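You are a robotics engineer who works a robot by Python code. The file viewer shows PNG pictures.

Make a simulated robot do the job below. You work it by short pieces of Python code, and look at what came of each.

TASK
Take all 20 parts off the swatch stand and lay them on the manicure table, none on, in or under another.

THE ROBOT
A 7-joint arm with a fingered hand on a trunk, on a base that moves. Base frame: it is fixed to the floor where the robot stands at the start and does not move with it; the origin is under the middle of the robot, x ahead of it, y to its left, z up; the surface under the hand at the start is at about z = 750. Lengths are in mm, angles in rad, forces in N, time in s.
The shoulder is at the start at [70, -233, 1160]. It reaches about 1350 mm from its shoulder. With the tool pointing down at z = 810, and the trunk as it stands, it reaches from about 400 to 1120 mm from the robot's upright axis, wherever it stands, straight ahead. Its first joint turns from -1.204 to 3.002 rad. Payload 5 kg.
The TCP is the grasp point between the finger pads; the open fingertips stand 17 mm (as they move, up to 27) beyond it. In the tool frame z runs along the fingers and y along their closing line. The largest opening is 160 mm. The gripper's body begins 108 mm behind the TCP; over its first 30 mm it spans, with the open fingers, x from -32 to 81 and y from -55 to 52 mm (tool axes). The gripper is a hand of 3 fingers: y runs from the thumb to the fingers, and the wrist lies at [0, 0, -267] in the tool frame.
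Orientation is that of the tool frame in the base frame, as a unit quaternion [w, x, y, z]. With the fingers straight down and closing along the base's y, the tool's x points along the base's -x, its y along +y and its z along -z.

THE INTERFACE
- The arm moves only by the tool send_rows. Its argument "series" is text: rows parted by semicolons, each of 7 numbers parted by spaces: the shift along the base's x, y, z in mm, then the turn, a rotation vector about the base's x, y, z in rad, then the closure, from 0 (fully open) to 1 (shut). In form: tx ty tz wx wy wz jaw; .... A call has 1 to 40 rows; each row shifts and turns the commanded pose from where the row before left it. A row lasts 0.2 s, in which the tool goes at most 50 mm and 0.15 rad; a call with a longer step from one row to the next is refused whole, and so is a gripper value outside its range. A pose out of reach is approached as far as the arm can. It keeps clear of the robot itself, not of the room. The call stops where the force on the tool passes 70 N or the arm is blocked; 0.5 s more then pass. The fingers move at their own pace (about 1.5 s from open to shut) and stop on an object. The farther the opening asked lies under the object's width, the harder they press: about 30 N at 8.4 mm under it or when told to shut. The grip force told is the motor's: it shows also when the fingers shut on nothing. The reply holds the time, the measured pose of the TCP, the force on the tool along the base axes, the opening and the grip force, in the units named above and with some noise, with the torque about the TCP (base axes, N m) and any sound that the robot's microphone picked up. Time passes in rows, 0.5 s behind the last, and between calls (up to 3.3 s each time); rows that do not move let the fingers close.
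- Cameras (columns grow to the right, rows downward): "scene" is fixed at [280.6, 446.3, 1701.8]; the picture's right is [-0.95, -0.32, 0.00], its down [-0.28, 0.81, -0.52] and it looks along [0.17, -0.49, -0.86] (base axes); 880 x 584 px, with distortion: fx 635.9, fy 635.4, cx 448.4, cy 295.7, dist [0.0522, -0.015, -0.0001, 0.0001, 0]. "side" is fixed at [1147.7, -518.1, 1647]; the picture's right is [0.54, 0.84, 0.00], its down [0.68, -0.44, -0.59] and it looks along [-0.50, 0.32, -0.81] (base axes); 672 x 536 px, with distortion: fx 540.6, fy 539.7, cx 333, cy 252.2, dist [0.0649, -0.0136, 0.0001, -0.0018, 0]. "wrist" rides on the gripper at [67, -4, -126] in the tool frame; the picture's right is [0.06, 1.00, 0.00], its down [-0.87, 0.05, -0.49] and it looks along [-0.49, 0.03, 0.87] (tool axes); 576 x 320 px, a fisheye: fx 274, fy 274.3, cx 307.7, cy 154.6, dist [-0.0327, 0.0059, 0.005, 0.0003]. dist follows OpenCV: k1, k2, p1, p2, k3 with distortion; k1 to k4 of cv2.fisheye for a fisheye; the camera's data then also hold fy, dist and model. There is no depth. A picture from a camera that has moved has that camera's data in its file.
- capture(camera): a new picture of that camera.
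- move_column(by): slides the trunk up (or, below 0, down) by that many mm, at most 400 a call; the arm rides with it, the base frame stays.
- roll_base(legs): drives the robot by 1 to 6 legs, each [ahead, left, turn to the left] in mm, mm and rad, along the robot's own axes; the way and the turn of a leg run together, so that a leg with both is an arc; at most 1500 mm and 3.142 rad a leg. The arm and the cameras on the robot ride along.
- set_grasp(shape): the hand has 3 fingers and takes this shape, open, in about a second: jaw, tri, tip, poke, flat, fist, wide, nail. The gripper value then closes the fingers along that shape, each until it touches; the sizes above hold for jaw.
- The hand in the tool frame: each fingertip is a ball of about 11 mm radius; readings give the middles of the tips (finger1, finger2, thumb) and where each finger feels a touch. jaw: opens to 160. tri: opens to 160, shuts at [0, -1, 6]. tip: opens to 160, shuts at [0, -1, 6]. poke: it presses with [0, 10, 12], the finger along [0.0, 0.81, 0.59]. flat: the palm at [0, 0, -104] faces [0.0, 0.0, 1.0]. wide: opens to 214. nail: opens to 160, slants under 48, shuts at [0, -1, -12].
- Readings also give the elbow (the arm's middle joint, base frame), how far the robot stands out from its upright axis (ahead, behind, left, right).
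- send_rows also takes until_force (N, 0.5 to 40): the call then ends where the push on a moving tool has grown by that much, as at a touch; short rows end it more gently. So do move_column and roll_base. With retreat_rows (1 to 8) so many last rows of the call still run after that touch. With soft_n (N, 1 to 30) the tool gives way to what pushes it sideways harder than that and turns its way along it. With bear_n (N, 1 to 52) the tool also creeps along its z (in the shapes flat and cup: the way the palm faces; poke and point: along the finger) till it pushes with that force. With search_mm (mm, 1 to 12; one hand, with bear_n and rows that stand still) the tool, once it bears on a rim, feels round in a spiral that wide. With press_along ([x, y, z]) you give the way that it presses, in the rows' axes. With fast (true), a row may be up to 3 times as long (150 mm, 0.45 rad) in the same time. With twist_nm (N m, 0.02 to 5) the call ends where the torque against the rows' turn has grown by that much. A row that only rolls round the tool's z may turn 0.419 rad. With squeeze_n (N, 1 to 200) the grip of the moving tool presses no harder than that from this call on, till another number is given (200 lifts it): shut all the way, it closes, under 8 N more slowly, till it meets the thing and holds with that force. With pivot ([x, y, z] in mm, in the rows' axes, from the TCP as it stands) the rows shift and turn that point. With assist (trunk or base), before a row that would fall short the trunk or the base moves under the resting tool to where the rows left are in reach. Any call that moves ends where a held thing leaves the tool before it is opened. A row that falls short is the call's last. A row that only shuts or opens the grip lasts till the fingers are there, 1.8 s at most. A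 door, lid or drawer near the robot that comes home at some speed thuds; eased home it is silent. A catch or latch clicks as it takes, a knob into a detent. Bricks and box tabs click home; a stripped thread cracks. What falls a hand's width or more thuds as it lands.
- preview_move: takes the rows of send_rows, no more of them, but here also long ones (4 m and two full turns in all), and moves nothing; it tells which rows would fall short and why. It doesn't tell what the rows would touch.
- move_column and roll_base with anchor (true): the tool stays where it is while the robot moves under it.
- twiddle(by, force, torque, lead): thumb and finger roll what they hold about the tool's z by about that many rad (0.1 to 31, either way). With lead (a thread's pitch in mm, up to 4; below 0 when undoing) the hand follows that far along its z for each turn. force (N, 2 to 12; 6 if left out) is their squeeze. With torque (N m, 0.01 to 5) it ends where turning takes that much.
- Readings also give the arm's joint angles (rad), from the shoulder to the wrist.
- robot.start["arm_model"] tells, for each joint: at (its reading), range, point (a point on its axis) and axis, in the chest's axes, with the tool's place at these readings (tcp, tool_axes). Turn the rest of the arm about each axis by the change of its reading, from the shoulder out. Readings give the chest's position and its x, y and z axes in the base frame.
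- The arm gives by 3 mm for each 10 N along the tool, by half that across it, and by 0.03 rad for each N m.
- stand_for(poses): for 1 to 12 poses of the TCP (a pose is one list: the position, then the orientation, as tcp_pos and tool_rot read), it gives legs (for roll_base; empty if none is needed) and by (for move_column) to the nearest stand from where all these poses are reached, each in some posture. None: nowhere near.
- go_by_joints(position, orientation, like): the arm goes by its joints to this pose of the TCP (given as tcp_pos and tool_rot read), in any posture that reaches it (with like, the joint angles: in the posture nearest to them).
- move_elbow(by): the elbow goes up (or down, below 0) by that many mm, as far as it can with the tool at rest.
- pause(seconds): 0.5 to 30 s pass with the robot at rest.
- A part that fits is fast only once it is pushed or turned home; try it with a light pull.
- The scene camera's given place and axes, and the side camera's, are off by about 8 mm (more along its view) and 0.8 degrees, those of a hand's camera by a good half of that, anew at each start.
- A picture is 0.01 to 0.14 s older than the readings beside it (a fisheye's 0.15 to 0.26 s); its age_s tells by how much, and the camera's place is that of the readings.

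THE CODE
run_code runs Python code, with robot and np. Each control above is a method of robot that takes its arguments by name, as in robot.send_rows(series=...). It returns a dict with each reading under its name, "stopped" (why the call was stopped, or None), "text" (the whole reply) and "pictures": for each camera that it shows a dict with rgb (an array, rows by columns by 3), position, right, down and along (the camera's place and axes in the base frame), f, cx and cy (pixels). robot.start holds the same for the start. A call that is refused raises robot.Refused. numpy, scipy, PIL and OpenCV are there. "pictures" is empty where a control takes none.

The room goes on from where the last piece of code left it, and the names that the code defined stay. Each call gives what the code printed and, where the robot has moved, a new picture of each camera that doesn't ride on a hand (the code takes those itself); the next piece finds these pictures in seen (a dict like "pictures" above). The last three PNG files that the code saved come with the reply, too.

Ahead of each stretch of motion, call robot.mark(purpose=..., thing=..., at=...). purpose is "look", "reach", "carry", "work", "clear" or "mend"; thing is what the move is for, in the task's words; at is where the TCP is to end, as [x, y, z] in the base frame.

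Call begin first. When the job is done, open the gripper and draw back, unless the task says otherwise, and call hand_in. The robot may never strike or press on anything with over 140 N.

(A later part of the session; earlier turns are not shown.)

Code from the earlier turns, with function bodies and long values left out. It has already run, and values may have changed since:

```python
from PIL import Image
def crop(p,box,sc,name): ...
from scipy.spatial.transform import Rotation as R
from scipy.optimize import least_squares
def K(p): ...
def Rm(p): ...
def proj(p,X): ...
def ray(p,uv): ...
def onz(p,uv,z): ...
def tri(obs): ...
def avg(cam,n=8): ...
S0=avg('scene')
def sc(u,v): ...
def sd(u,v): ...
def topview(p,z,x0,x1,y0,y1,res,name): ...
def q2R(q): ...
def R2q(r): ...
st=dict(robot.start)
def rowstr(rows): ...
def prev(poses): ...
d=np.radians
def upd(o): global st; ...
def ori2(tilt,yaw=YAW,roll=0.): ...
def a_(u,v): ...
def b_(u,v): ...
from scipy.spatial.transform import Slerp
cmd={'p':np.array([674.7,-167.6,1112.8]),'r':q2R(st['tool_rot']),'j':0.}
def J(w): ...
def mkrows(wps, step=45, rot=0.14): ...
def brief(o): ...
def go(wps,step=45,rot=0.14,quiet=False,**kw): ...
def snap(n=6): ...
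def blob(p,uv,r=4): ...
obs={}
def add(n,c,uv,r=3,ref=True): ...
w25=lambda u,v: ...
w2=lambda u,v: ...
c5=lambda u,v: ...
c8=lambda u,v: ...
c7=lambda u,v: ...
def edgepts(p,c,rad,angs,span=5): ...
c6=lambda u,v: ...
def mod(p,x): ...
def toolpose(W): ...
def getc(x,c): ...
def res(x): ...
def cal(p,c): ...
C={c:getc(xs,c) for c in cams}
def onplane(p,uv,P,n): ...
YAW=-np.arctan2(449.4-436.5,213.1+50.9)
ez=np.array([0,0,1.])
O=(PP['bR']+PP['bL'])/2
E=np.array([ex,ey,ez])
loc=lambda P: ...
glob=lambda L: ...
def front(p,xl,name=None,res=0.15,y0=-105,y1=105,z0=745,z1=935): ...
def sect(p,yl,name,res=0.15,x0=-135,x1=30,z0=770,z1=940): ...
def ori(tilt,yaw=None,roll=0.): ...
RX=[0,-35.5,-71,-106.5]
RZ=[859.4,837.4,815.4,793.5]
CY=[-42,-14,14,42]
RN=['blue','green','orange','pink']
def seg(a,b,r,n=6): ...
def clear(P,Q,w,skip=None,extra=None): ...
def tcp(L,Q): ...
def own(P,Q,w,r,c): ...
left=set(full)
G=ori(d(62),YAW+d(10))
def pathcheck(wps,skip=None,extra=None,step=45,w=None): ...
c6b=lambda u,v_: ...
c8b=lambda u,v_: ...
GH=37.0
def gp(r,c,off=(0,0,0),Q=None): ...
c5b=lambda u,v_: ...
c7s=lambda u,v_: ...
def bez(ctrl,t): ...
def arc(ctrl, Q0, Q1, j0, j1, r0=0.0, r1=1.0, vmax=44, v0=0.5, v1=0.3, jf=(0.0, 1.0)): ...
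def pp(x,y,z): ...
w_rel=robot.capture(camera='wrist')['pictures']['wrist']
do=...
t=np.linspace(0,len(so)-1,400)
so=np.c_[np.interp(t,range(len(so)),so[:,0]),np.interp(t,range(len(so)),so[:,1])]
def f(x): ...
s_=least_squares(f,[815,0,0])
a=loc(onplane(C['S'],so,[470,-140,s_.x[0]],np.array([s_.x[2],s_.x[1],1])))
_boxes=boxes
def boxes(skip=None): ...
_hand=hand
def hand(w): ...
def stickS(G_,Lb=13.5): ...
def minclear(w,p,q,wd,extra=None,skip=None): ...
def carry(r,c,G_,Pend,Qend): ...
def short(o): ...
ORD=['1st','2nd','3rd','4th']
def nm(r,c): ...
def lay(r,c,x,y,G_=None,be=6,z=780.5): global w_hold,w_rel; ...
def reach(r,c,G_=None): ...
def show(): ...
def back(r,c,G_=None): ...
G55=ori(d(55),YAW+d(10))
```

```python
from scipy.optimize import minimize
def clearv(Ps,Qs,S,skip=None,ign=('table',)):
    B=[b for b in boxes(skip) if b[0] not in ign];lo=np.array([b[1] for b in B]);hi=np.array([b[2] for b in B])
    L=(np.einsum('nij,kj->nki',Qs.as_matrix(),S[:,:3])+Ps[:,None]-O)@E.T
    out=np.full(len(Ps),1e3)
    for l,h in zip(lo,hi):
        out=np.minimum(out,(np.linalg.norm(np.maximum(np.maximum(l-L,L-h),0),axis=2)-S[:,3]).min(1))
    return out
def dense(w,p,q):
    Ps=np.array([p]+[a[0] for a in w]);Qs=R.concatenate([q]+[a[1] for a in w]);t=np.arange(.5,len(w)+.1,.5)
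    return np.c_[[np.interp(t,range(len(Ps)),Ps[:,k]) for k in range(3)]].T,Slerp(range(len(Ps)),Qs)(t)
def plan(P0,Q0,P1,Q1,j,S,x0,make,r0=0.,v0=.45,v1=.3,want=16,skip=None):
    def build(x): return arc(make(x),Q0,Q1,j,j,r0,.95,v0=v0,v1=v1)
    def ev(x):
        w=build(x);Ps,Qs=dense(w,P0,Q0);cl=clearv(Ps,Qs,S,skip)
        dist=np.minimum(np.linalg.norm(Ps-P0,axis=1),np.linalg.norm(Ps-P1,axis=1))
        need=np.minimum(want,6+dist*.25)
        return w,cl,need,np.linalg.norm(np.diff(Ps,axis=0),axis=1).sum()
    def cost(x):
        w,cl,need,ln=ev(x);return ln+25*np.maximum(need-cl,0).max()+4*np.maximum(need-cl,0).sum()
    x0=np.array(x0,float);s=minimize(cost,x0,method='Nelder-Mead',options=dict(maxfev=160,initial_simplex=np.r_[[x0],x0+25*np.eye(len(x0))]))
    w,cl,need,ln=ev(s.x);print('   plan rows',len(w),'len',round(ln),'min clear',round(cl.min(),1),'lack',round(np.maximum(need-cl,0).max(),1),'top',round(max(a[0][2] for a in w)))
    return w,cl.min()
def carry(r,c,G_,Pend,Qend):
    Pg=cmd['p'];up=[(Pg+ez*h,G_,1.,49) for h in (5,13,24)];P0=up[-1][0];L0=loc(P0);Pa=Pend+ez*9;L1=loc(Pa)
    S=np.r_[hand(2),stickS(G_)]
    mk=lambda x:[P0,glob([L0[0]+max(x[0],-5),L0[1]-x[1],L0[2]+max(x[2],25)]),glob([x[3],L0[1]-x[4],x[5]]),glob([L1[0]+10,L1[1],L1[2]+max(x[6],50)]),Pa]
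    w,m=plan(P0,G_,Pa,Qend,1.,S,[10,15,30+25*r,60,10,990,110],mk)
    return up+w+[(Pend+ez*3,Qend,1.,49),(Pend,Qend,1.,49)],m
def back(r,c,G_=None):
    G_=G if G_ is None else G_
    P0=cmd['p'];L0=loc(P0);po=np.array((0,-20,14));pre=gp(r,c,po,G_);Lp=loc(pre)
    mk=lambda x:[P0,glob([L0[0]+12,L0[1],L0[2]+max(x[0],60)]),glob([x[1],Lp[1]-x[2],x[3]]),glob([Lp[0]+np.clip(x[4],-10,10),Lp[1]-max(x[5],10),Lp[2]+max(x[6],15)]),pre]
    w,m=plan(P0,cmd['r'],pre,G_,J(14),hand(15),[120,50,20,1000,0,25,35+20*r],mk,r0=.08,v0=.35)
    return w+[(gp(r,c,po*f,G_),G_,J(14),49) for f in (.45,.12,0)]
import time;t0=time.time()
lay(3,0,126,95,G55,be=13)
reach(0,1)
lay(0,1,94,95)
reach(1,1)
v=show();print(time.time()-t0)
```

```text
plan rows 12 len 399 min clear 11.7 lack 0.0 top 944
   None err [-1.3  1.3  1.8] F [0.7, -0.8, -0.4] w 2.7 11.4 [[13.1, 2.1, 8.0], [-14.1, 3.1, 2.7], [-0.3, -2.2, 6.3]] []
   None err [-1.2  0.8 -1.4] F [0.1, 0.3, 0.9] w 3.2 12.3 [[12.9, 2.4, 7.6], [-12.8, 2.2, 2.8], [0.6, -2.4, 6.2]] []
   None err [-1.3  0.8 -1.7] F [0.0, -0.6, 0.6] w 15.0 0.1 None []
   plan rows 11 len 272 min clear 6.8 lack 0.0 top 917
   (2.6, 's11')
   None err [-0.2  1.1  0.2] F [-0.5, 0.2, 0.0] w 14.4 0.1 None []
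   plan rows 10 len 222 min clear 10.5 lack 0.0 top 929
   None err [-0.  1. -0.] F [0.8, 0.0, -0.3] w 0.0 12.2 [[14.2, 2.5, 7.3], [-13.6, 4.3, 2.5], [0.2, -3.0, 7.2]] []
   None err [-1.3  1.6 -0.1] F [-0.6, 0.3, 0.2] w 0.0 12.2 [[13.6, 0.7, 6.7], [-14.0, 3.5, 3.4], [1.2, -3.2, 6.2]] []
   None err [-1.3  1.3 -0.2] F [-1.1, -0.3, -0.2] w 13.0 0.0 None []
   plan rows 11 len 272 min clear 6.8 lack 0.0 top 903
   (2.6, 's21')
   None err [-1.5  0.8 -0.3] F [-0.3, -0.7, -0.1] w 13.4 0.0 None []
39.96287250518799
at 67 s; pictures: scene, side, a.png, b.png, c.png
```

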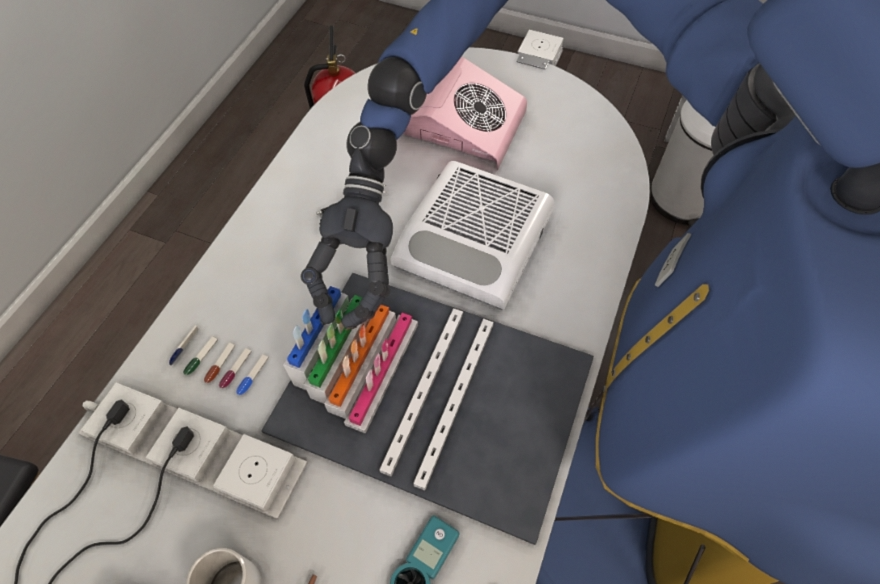

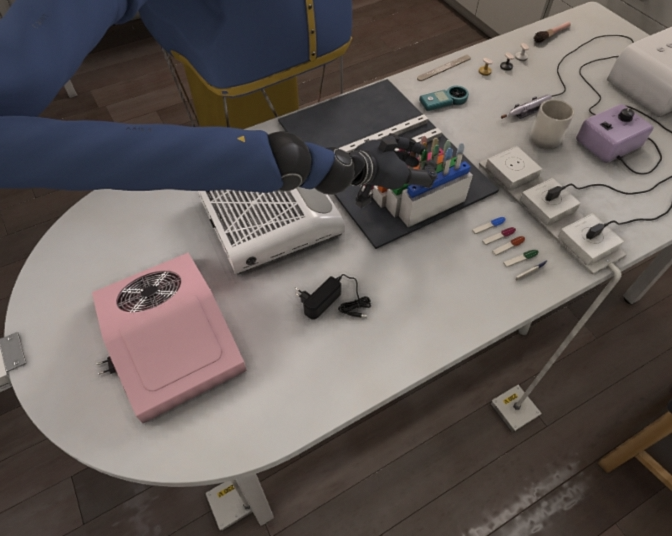

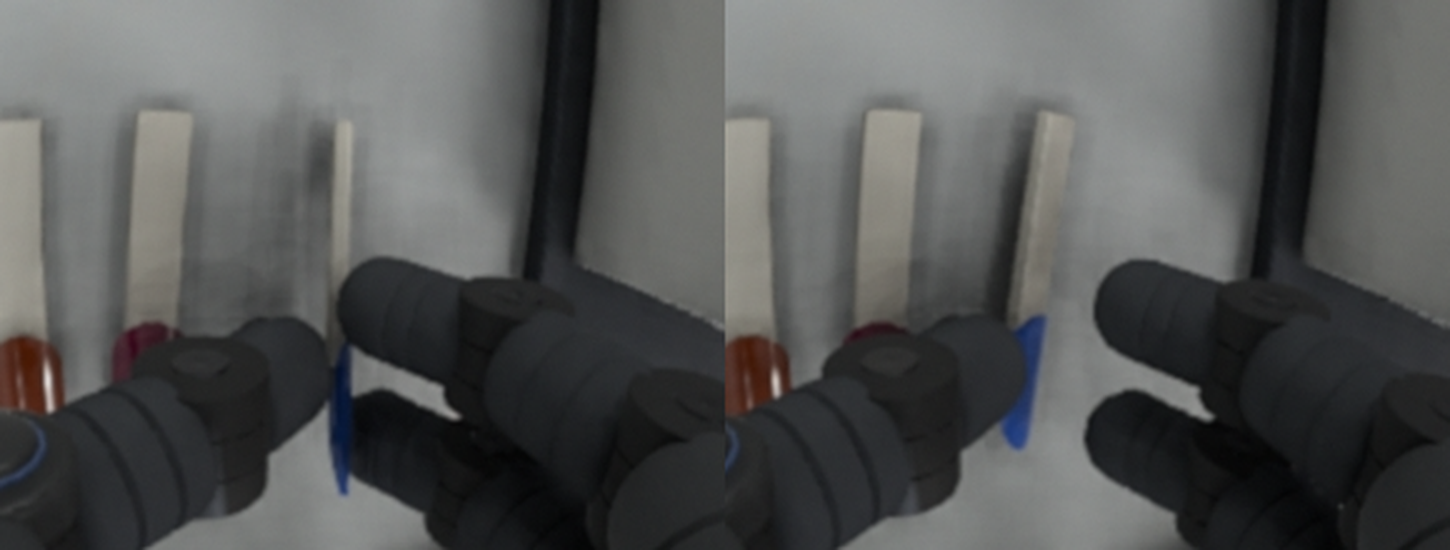

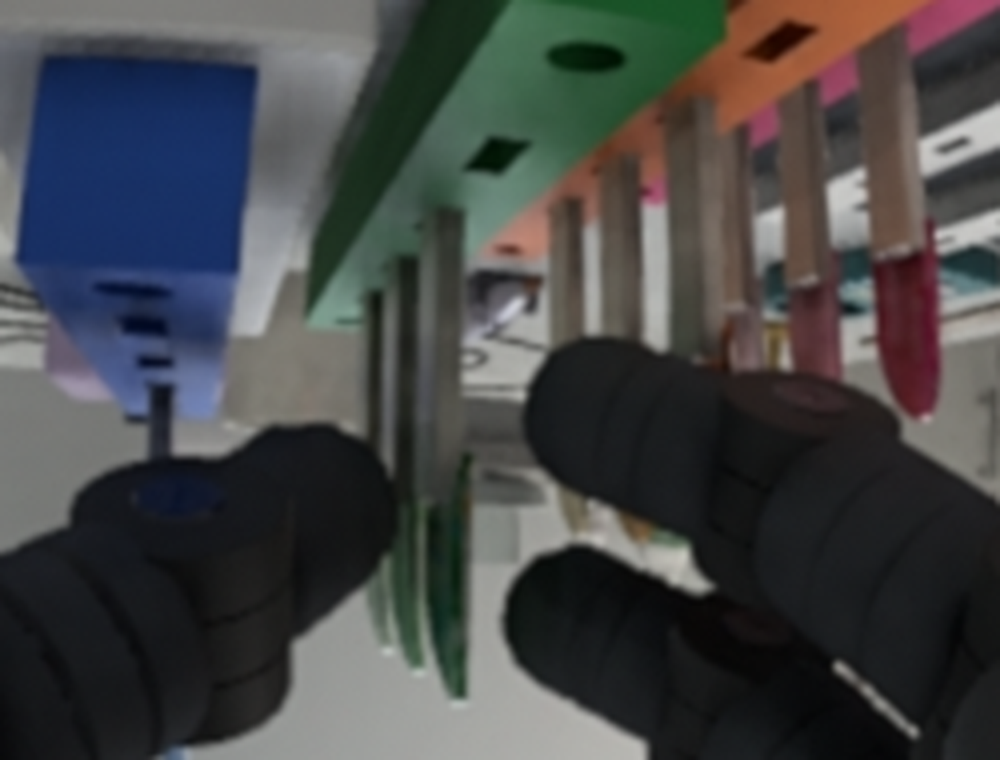

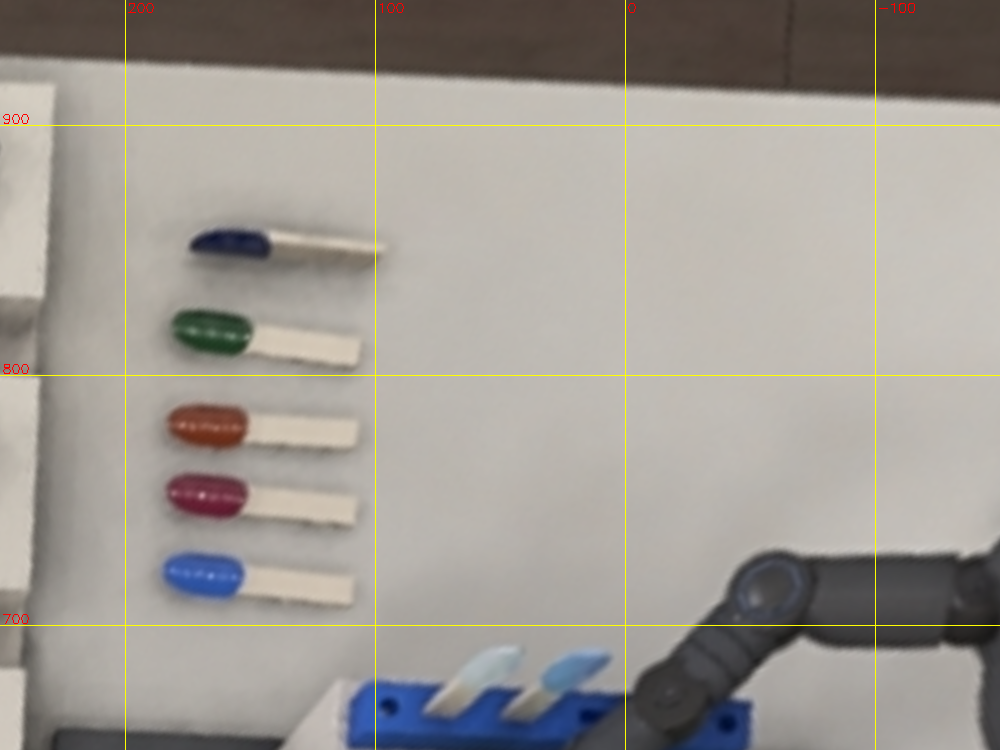

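```python
lay(1,1,222,-3)
cmd['p']=cmd['p']+np.array([-0.7,0.5,0])
reach(2,1)
lay(2,1,190,-3)
G60=ori(d(59),YAW+d(10))
reach(3,1,G60)
lay(3,1,158,-3,G60,be=9)
reach(0,2)
v=show()
```

```text
plan rows 10 len 320 min clear 12.0 lack 0.0 top 933
   None err [-1.2  0.6 -0.5] F [1.0, -0.4, 0.1] w 0.4 12.5 [[15.6, 1.6, 5.9], [-12.7, 3.6, 1.7], [0.2, -2.8, 6.2]] []
   None err [-1.5 -0.1 -2. ] F [0.2, -0.6, -0.2] w 0.5 11.8 [[14.9, 1.7, 6.2], [-12.3, 0.7, 3.1], [0.7, -2.0, 4.7]] []
   None err [-1.4 -0.4 -2.1] F [-0.4, -0.5, -0.4] w 13.8 0.0 None []
   plan rows 11 len 349 min clear 6.8 lack 0.0 top 904
   (2.2, 'bar0')
   None err [-1.6  0.5 -1.3] F [-0.2, 0.2, -1.1] w 14.3 0.0 None []
   plan rows 10 len 334 min clear 14.9 lack 0.0 top 931
   None err [-0.   0.6 -1.7] F [0.8, 0.6, 0.1] w 0.0 12.1 [[14.3, 2.7, 7.2], [-12.3, 4.7, 1.9], [-0.2, -1.4, 6.7]] []
   None err [ 0.4  0.1 -1.1] F [-0.1, -0.3, 0.3] w 1.5 11.9 [[14.2, 2.3, 5.6], [-14.1, 3.9, 3.3], [0.0, -0.7, 5.0]] []
   None err [ 0.3 -0.1 -1.3] F [-1.1, -0.8, -0.4] w 13.7 0.1 None []
   plan rows 11 len 367 min clear 6.8 lack 0.0 top 899
   (4.9, 'bar1')
   None err [-0.9  0.8 -1.2] F [0.7, -0.4, -0.3] w 13.7 0.1 None []
   plan rows 11 len 353 min clear 13.3 lack 0.0 top 929
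   None err [0.3 0.3 0.3] F [0.7, -0.9, -0.1] w 1.7 11.8 [[13.9, 2.5, 7.8], [-13.0, 3.7, 1.6], [0.9, -3.3, 6.6]] []
   None err [-0.9  0.9 -1.4] F [-0.1, -0.1, 1.0] w 1.3 11.9 [[13.8, 1.3, 8.0], [-13.3, 2.3, 2.9], [1.4, -2.8, 5.5]] []
   None err [-1.1  1.  -1.6] F [-1.0, 0.7, 0.1] w 14.3 0.0 None []
   plan rows 11 len 228 min clear 6.8 lack 0.0 top 915
   (2.6, 's12')
   None err [-0.9  1.5 -0.4] F [0.1, -0.3, -0.1] w 14.4 0.1 None []
at 94 s; pictures: scene, side, a.png, b.png, c.png
```

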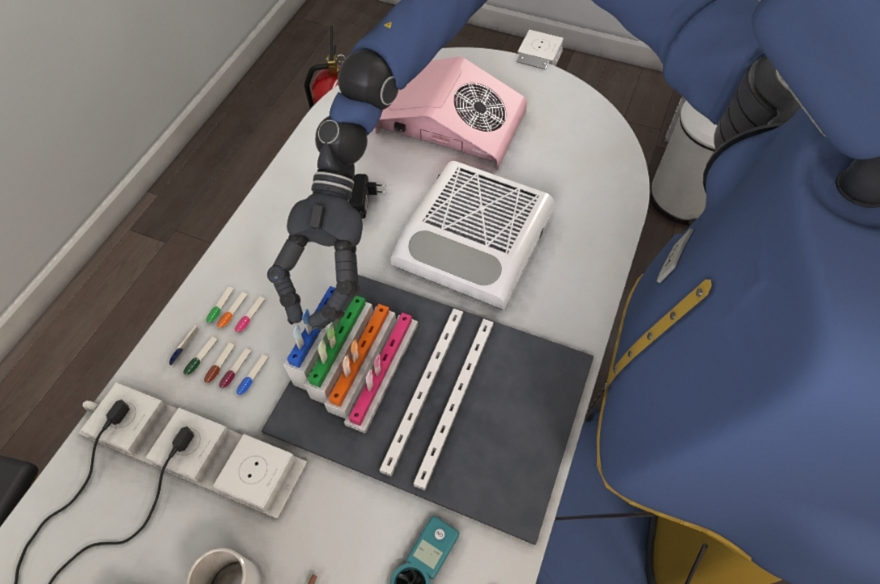

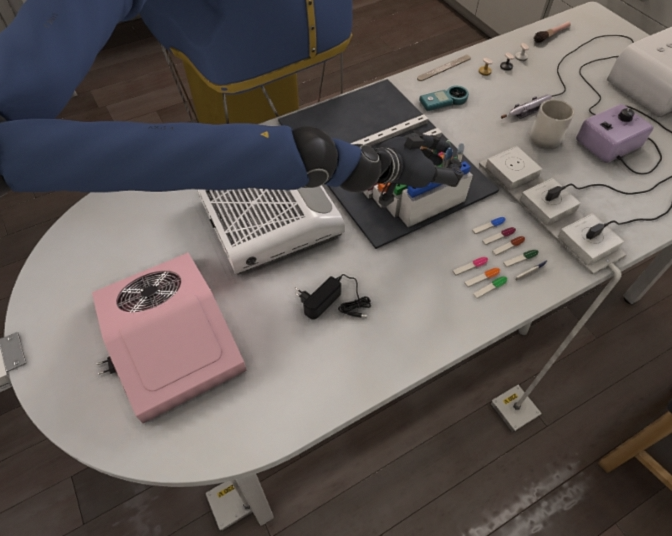

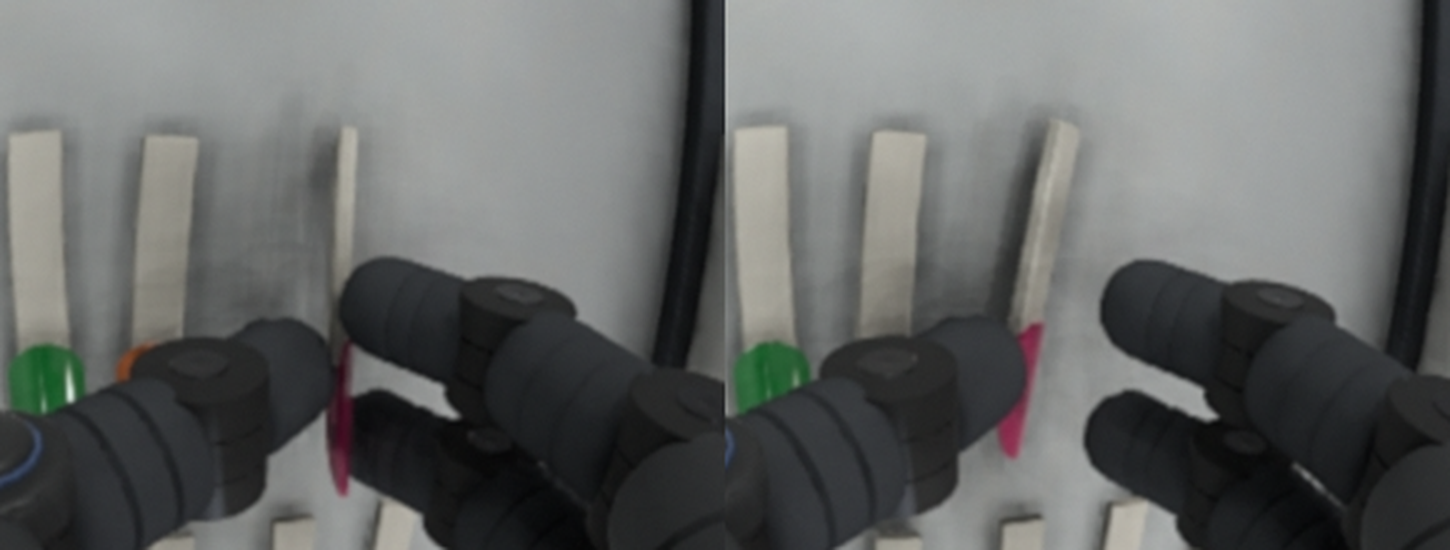

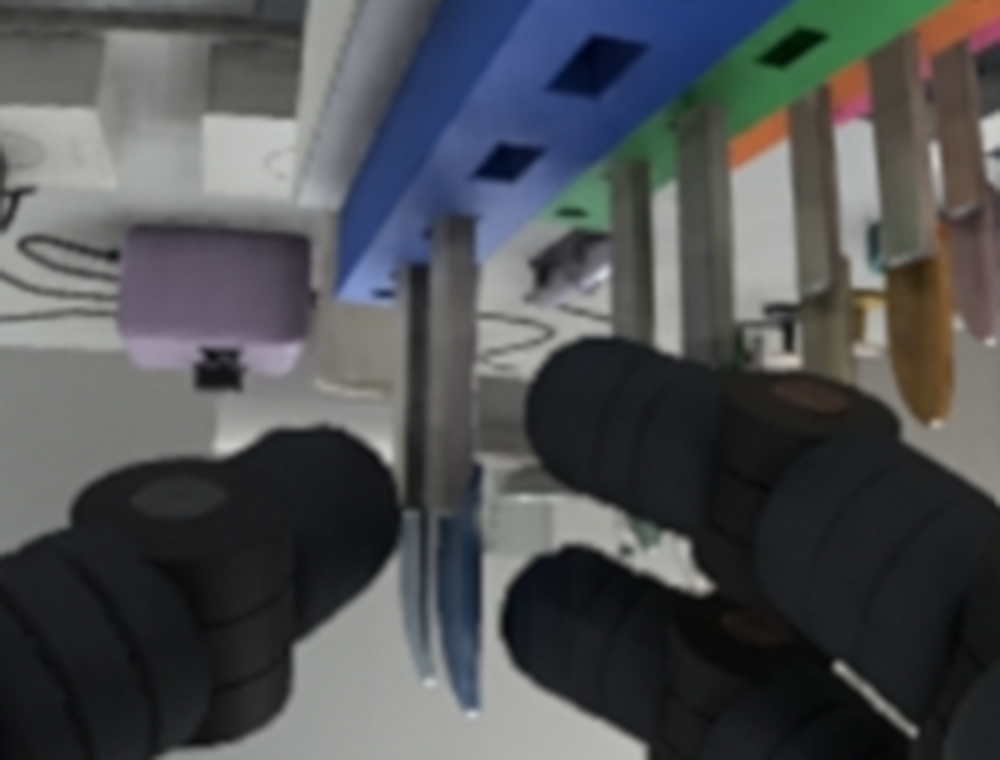

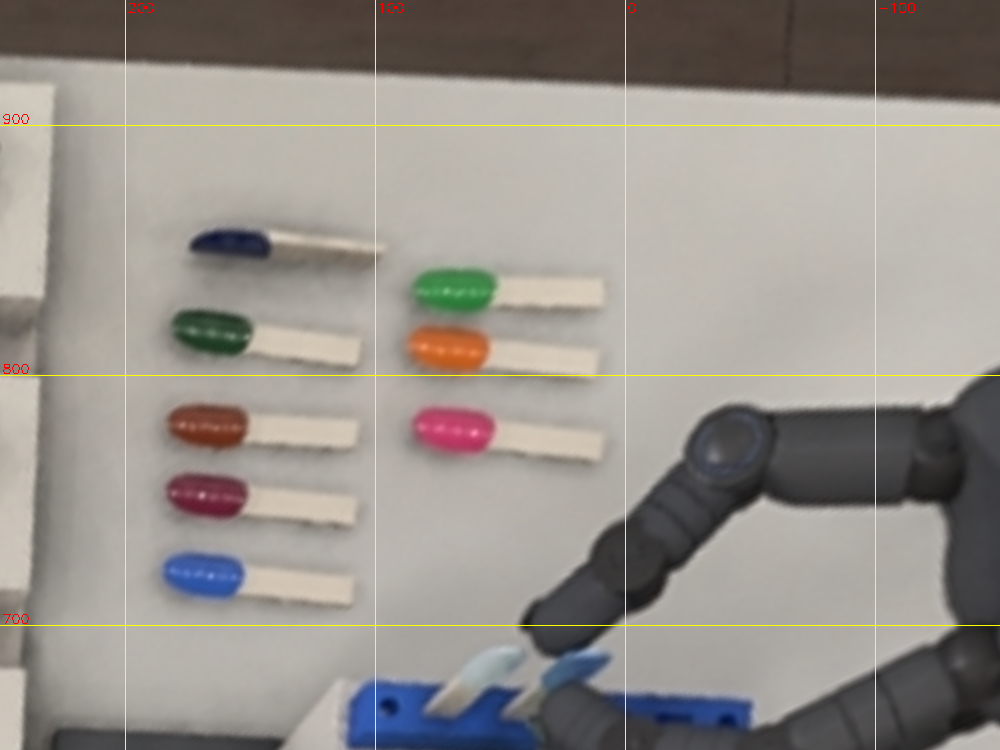

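```python
G58=ori(d(58),YAW+d(10))
lay(0,2,125,-3)
reach(1,2)
lay(1,2,91,-3)
reach(2,2,G58)
lay(2,2,244,-101,G58,be=10)
reach(3,2,G58)
lay(3,2,210,-101,G58,be=10)
reach(0,3)
v=show()
```

```text
plan rows 10 len 190 min clear 10.7 lack 0.0 top 925
   None err [-0.6  1.6 -0.5] F [0.9, 0.2, 0.7] w 2.3 12.5 [[13.8, 1.8, 7.1], [-13.1, 3.7, 1.6], [0.3, -2.5, 6.0]] []
   None err [-1.3  0.2 -0.4] F [0.0, 0.2, 0.4] w 2.1 12.1 [[14.5, 0.8, 6.9], [-13.0, 1.5, 3.0], [1.0, -2.8, 5.1]] []
   None err [-1.4 -0.3 -0.7] F [-0.3, -0.8, -0.4] w 14.4 0.1 None []
   plan rows 11 len 233 min clear 6.8 lack 0.0 top 905
   (2.6, 's22')
   None err [-0.7  0.5 -0.5] F [-0.7, 0.2, 0.4] w 14.5 0.1 None []
   plan rows 10 len 227 min clear 13.6 lack 0.0 top 930
   None err [-0.6  0.6 -0.3] F [0.4, -0.6, -0.3] w 0.6 12.2 [[14.0, 1.4, 7.7], [-13.0, 3.3, 3.3], [-1.1, -3.6, 5.5]] []
   None err [-0.5  0.7 -0.2] F [0.3, 0.3, 0.4] w 0.0 12.0 [[7.7, 2.9, 3.8], None, [3.2, -1.6, 2.6]] ['heard: thud']
   None err [-0.5  0.2 -0.3] F [-0.6, 0.8, 0.0] w 13.9 0.1 None []
   plan rows 10 len 254 min clear 6.8 lack 0.0 top 900
   (3.1, 's32')
   None err [-1.5 -0.3 -1.3] F [0.1, 0.1, 0.3] w 14.0 0.1 None []
   plan rows 11 len 385 min clear 12.7 lack 0.0 top 933
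   None err [-0.5  0.8 -0.3] F [0.5, -0.4, 0.4] w 0.3 12.0 [[15.0, 2.0, 8.0], [-13.5, 2.8, 1.8], [0.7, -2.6, 6.2]] []
   None err [-1.3  1.3 -0.3] F [0.0, 0.1, 0.4] w 0.4 12.2 [[14.5, 2.1, 7.6], [-12.8, 2.3, 3.0], [-0.3, -3.5, 6.1]] []
   None err [-1.   0.2 -1.3] F [0.4, 0.0, -0.4] w 13.1 0.1 None []
   plan rows 12 len 418 min clear 6.8 lack 0.0 top 897
   (5.7, 'bar1')
   None err [-2.   1.3 -0.3] F [-0.2, -1.1, 0.1] w 13.2 0.0 None []
   plan rows 12 len 403 min clear 13.9 lack 0.0 top 930
   None err [-1.7  1.3 -0.5] F [0.1, -0.6, 0.1] w 2.0 12.5 [[14.5, 2.0, 7.3], [-13.7, 3.7, 1.8], [0.6, -2.5, 6.0]] []
   None err [-1.2 -0.4 -0.7] F [0.1, -0.3, 0.5] w 1.8 11.8 [[13.3, 2.4, 7.7], [-12.7, 2.5, 1.7], [1.3, -1.5, 4.6]] []
   None err [-1.2 -0.6 -0.8] F [0.7, -0.1, -0.5] w 14.3 0.0 None []
   plan rows 11 len 283 min clear 6.8 lack 0.0 top 913
   (2.6, 's13')
   None err [-1.4  1.1 -1.5] F [-0.2, -1.5, 0.0] w 15.3 0.1 None []
at 131 s; pictures: scene, side, a.png, b.png, c.png
```

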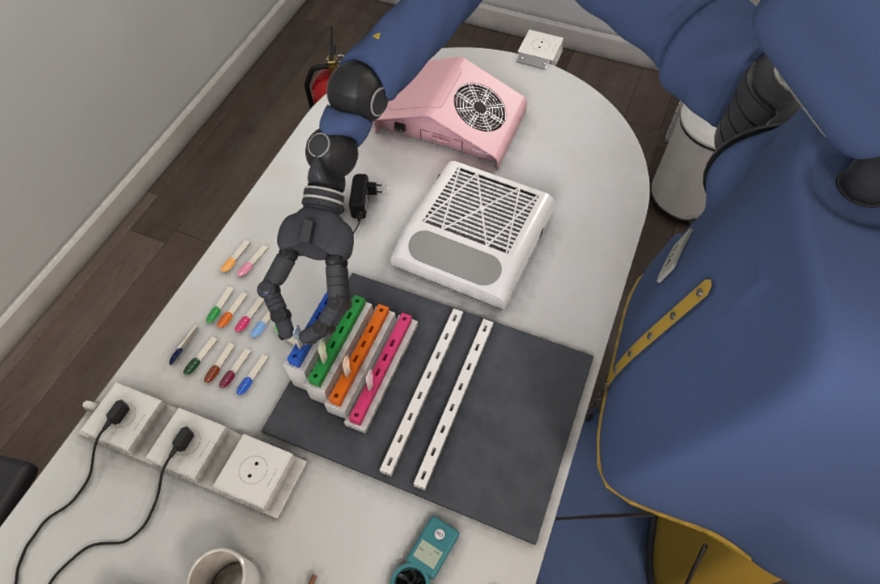

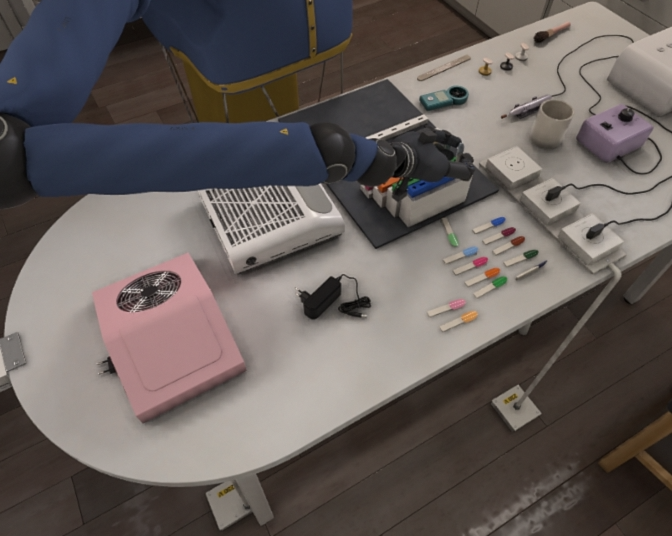

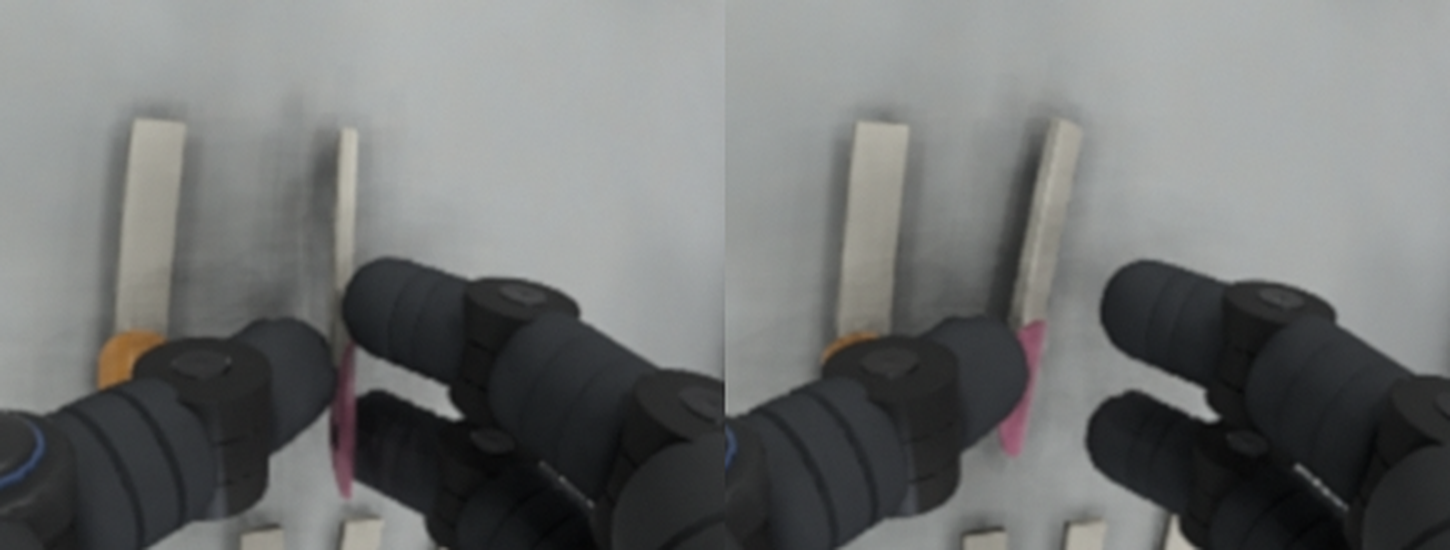

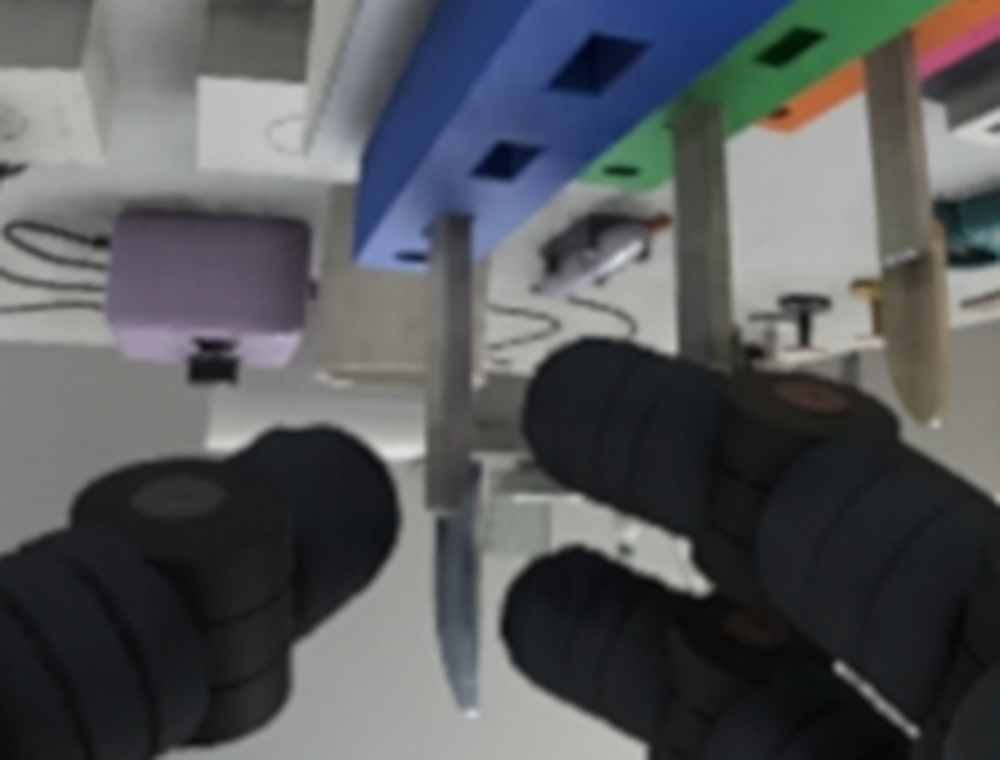

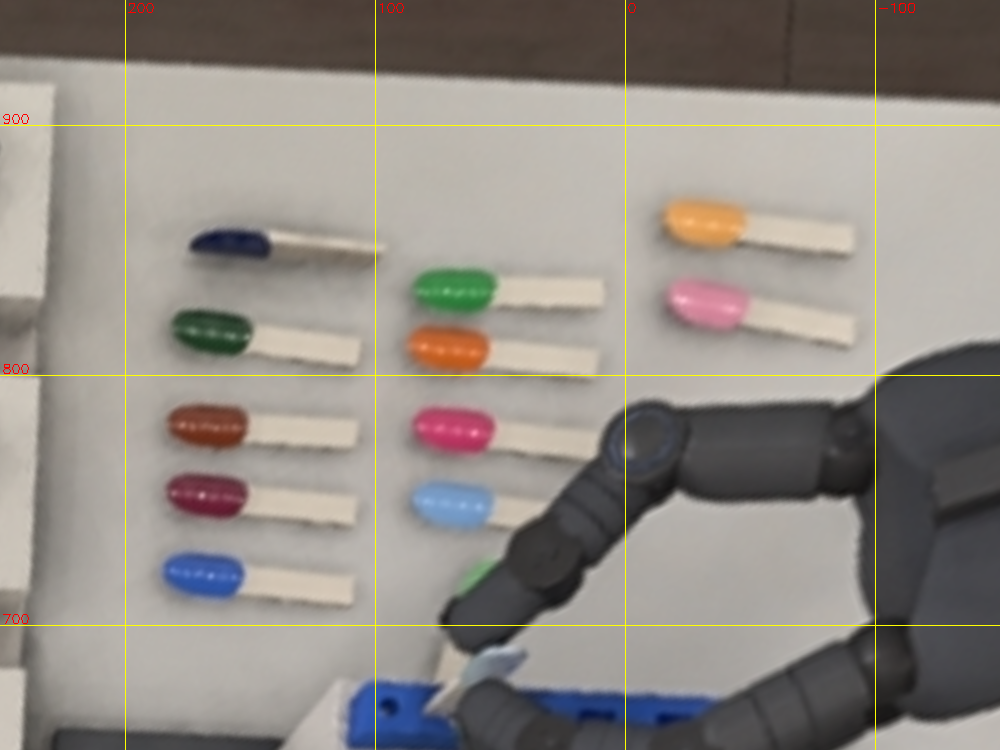

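```python
D_=avg('side',8);S_=avg('scene',8)
crop(D_,(400,170,560,300),7,'a.png');topview(cal(D_,'D'),757,600,900,-120,240,0.35,'b.png')
a=np.hstack([S0['rgb'][280:440,275:430],S_['rgb'][280:440,275:430]]);Image.fromarray(a).resize((1550,800),Image.LANCZOS).save('c.png')
for n in ['bL','gR','gL','oR','oL','pR','pL']: print(n,blob(S_,obs[n]['S'],3)-obs[n]['S'])
```

```text
bL [-0. -0.]
gR [0. 0.]
gL [0.1 0.1]
oR [0.1 0.1]
oL [0.1 0.1]
pR [0. 0.]
pL [0. 0.]
at 131 s; pictures: a.png, b.png, c.png
```

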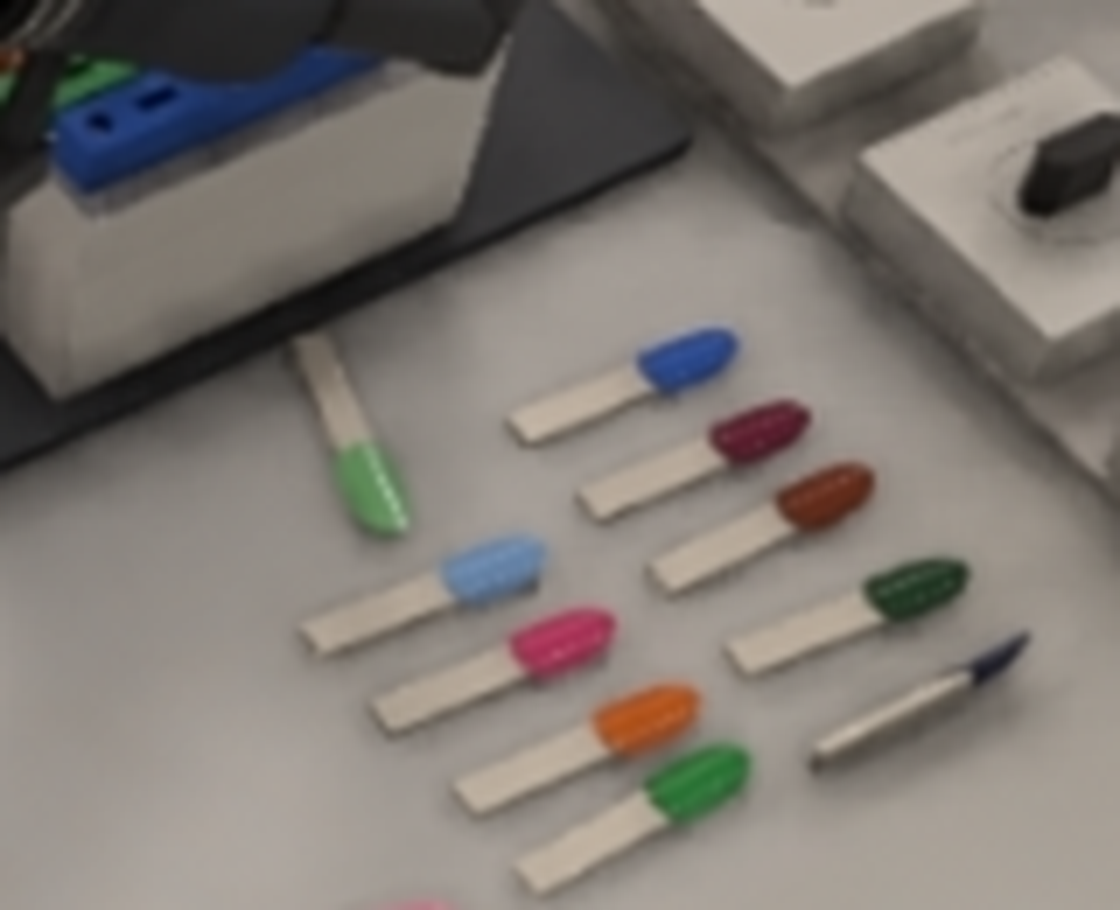

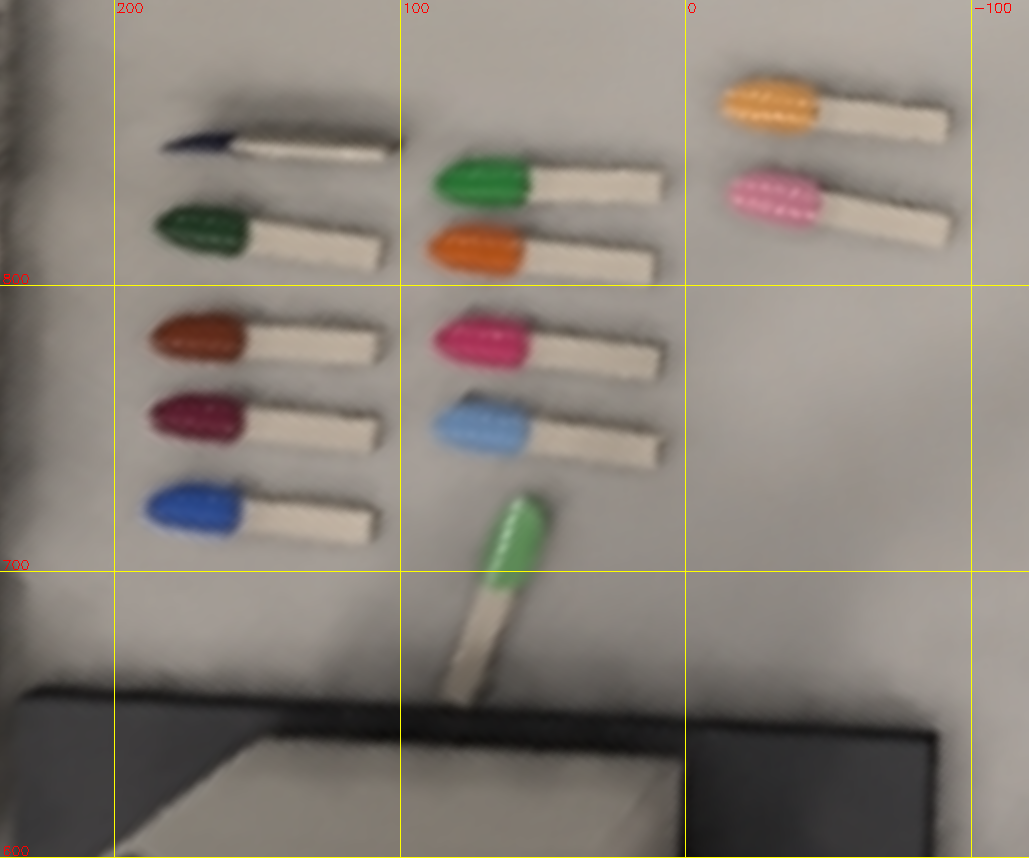

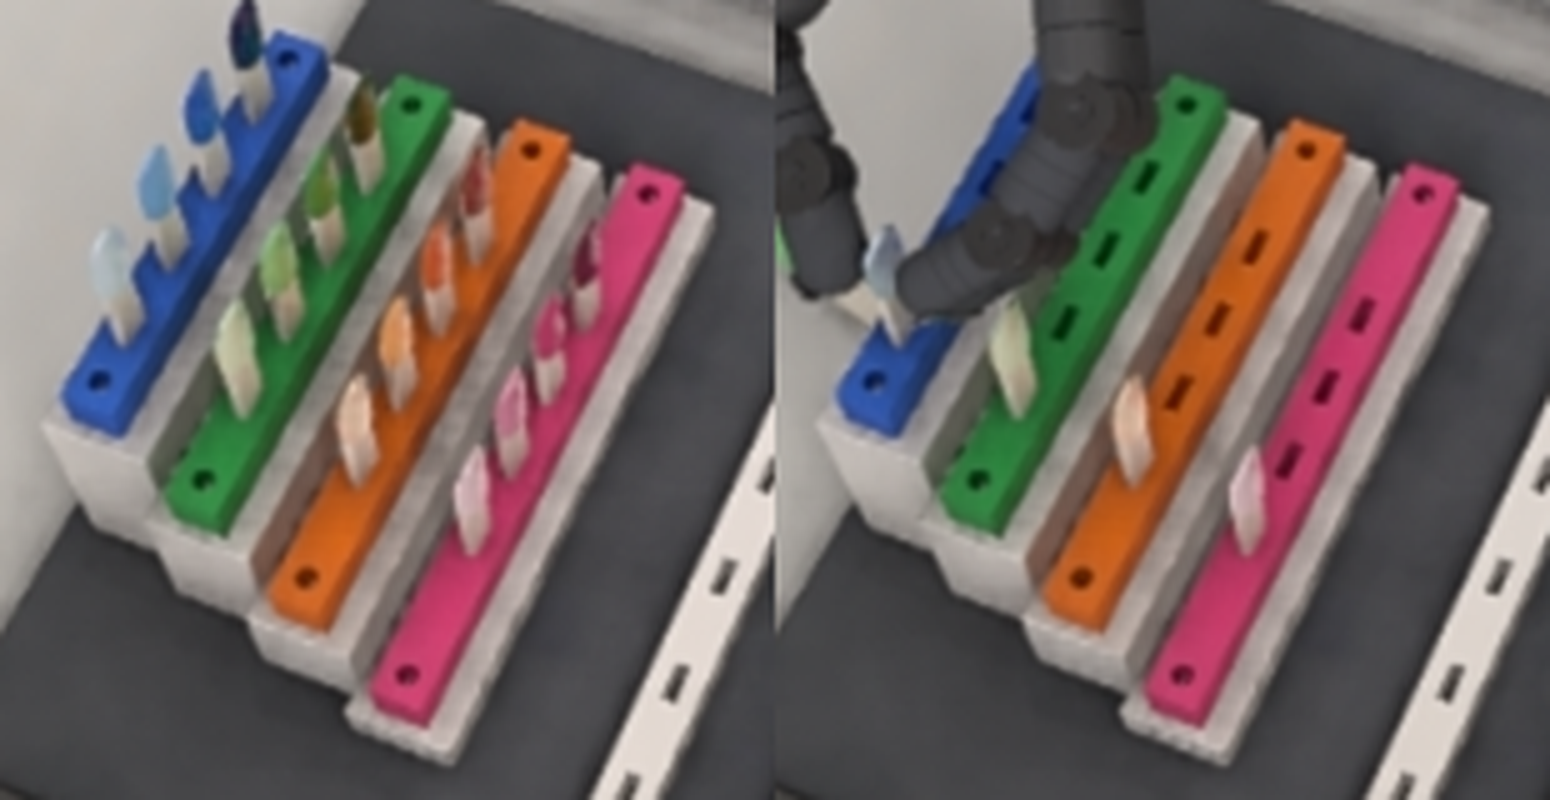

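```python
def three(o): 
    t=o.get('touch') or []
    return len(t)==3 and all(a is not None for a in t) and t[0][0]>11 and t[1][0]<-10
def lay(r,c,x,y,G_=None,be=6,z=780.5):
    G_=G if G_ is None else G_
    Qe=ori(d(-be),YAW,d(20));Pe=pp(x,y,z)
    left.discard((r,c));w,m=carry(r,c,G_,Pe,Qe);assert m>3
    t=prev([(a[0],a[1]) for a in w])['text'];assert t.startswith('every'),t
    o=go([(cmd['p'],G_,1.0)],squeeze_n=12,quiet=True);short(o)
    assert o['stopped'] is None and three(o)
    robot.mark(purpose='carry',thing=nm(r,c),at=Pe.tolist())
    k=max(i for i,a in enumerate(w) if a[0][2]>815)+1
    global w_hold,w_rel,rest
    rest=w[k:]
    o=go(w[:k],quiet=True);short(o);assert o['stopped'] is None and three(o) and 'heard' not in o['text']
    o=go(w[k:],quiet=True);short(o);assert o['stopped'] is None
    w_hold=robot.capture(camera='wrist')['pictures']['wrist']
    robot.mark(purpose='clear',thing=nm(r,c),at=Pe.tolist())
    o=go([(cmd['p'],Qe,J(14))],quiet=True);short(o)
    w_rel=robot.capture(camera='wrist')['pictures']['wrist']
def gp(r,c,off=(0,0,0),Q=None): return tcp(np.array([RX[r]-2.4,CY[c]-1,RZ[r]+GH])+off,G if Q is None else Q)
lay(0,3,176,-101)
reach(1,3)
lay(1,3,142,-101)
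reach(2,3,G58)
v=show()
```

```text
plan rows 10 len 263 min clear 10.4 lack 0.0 top 925
   None err [-1.4  0.9 -1.5] F [0.5, -0.2, 0.8] w 1.3 11.9 [[14.3, 0.8, 7.7], [-13.7, 2.4, 2.6], [0.5, -2.8, 7.0]] []
   None err [-0.9 -0.4 -1. ] F [0.0, -0.9, 0.8] w 2.7 11.4 [[14.4, 2.1, 6.5], [-12.6, 3.5, 2.1], [0.3, -2.4, 5.1]] []
   stopped in row 4: the held thing left the tool; the commanded pose is now the measured one err [-0.5  0.7  1.1] F [-0.9, 0.6, 0.0] w 0.3 11.7 None []
Traceback (most recent call last):
  File "code31", line 23, in <module>
    lay(0,3,176,-101)
    ~~~^^^^^^^^^^^^^^
  File "code31", line 17, in lay
    o=go(w[k:],quiet=True);short(o);assert o['stopped'] is None
                                           ^^^^^^^^^^^^^^^^^^^^
AssertionError
at 136 s; pictures: scene, side
```

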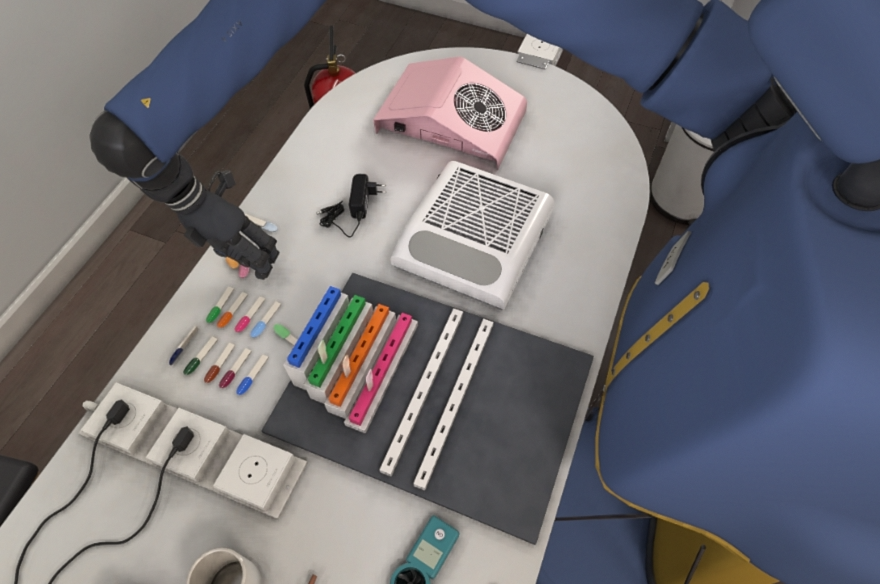

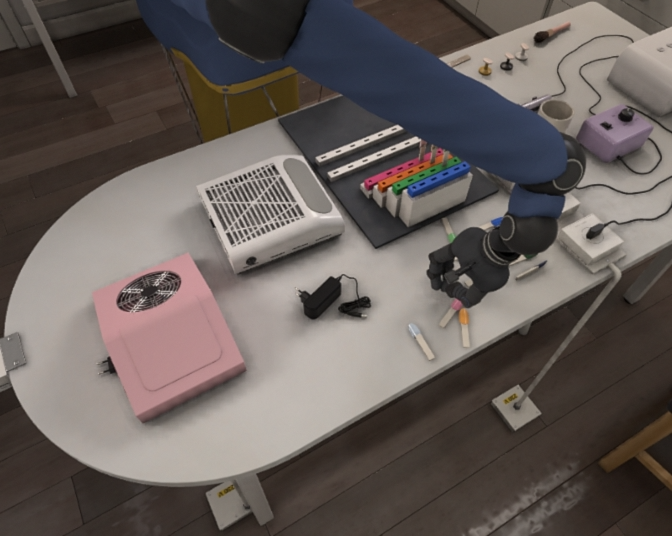

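```python
print(st['text'])
v=snap(6)
crop(v['W'],(0,0,576,320),2.5,'a.png');topview(cal(v['D'],'D'),757,700,950,-200,150,0.3,'b.png');topview(cal(v['W'],'W'),757,700,950,-200,150,0.3,'c.png')
print([(a[0]-rest[-1][0]).round(1).tolist() for a in rest])
```

```text
time: 136.2
tcp_pos: [793.1, -36.4, 781.6]
tool_rot: [-0.157, -0.686, 0.705, 0.093]
contact_force: [-0.9, 0.6, 0.0]
ft_torque: [-0.02, -0.01, -0.02]
gripper_width: 0.3
grasp_force: 11.7
shape: jaw
fingertips: [[15.4, 4.6, 3.0], [-15.7, 6.1, 4.5], [0.1, -4.5, 2.1]]
joint angles: [1.899, 0.108, -2.292, 1.347, -1.22, 0.757, -0.429]
elbow: [613.9, -264.5, 1319.8]
joints allow a turn about the tool's z of: [3.491, -2.793]
trunk travel left (down, up): [-550.0, 390.0]
robot x, y, heading: [2.4, -1.4, -0.001]
stands out: [949.0, 280.0, 280.0, 364.0]
chest position: [5.4, -2.2, 1159.3]
chest axes: [[1.0, 0.0002, -0.0054], [-0.0001, 1.0, 0.0021], [0.0054, -0.0021, 1.0]]
stopped in row 4: the held thing left the tool; the commanded pose is now the measured one
[[-0.7, 2.8, 22.1], [0.0, 0.0, 9.0], [0.0, 0.0, 3.0], [0.0, 0.0, 0.0]]
at 136 s; pictures: a.png, b.png, c.png
```

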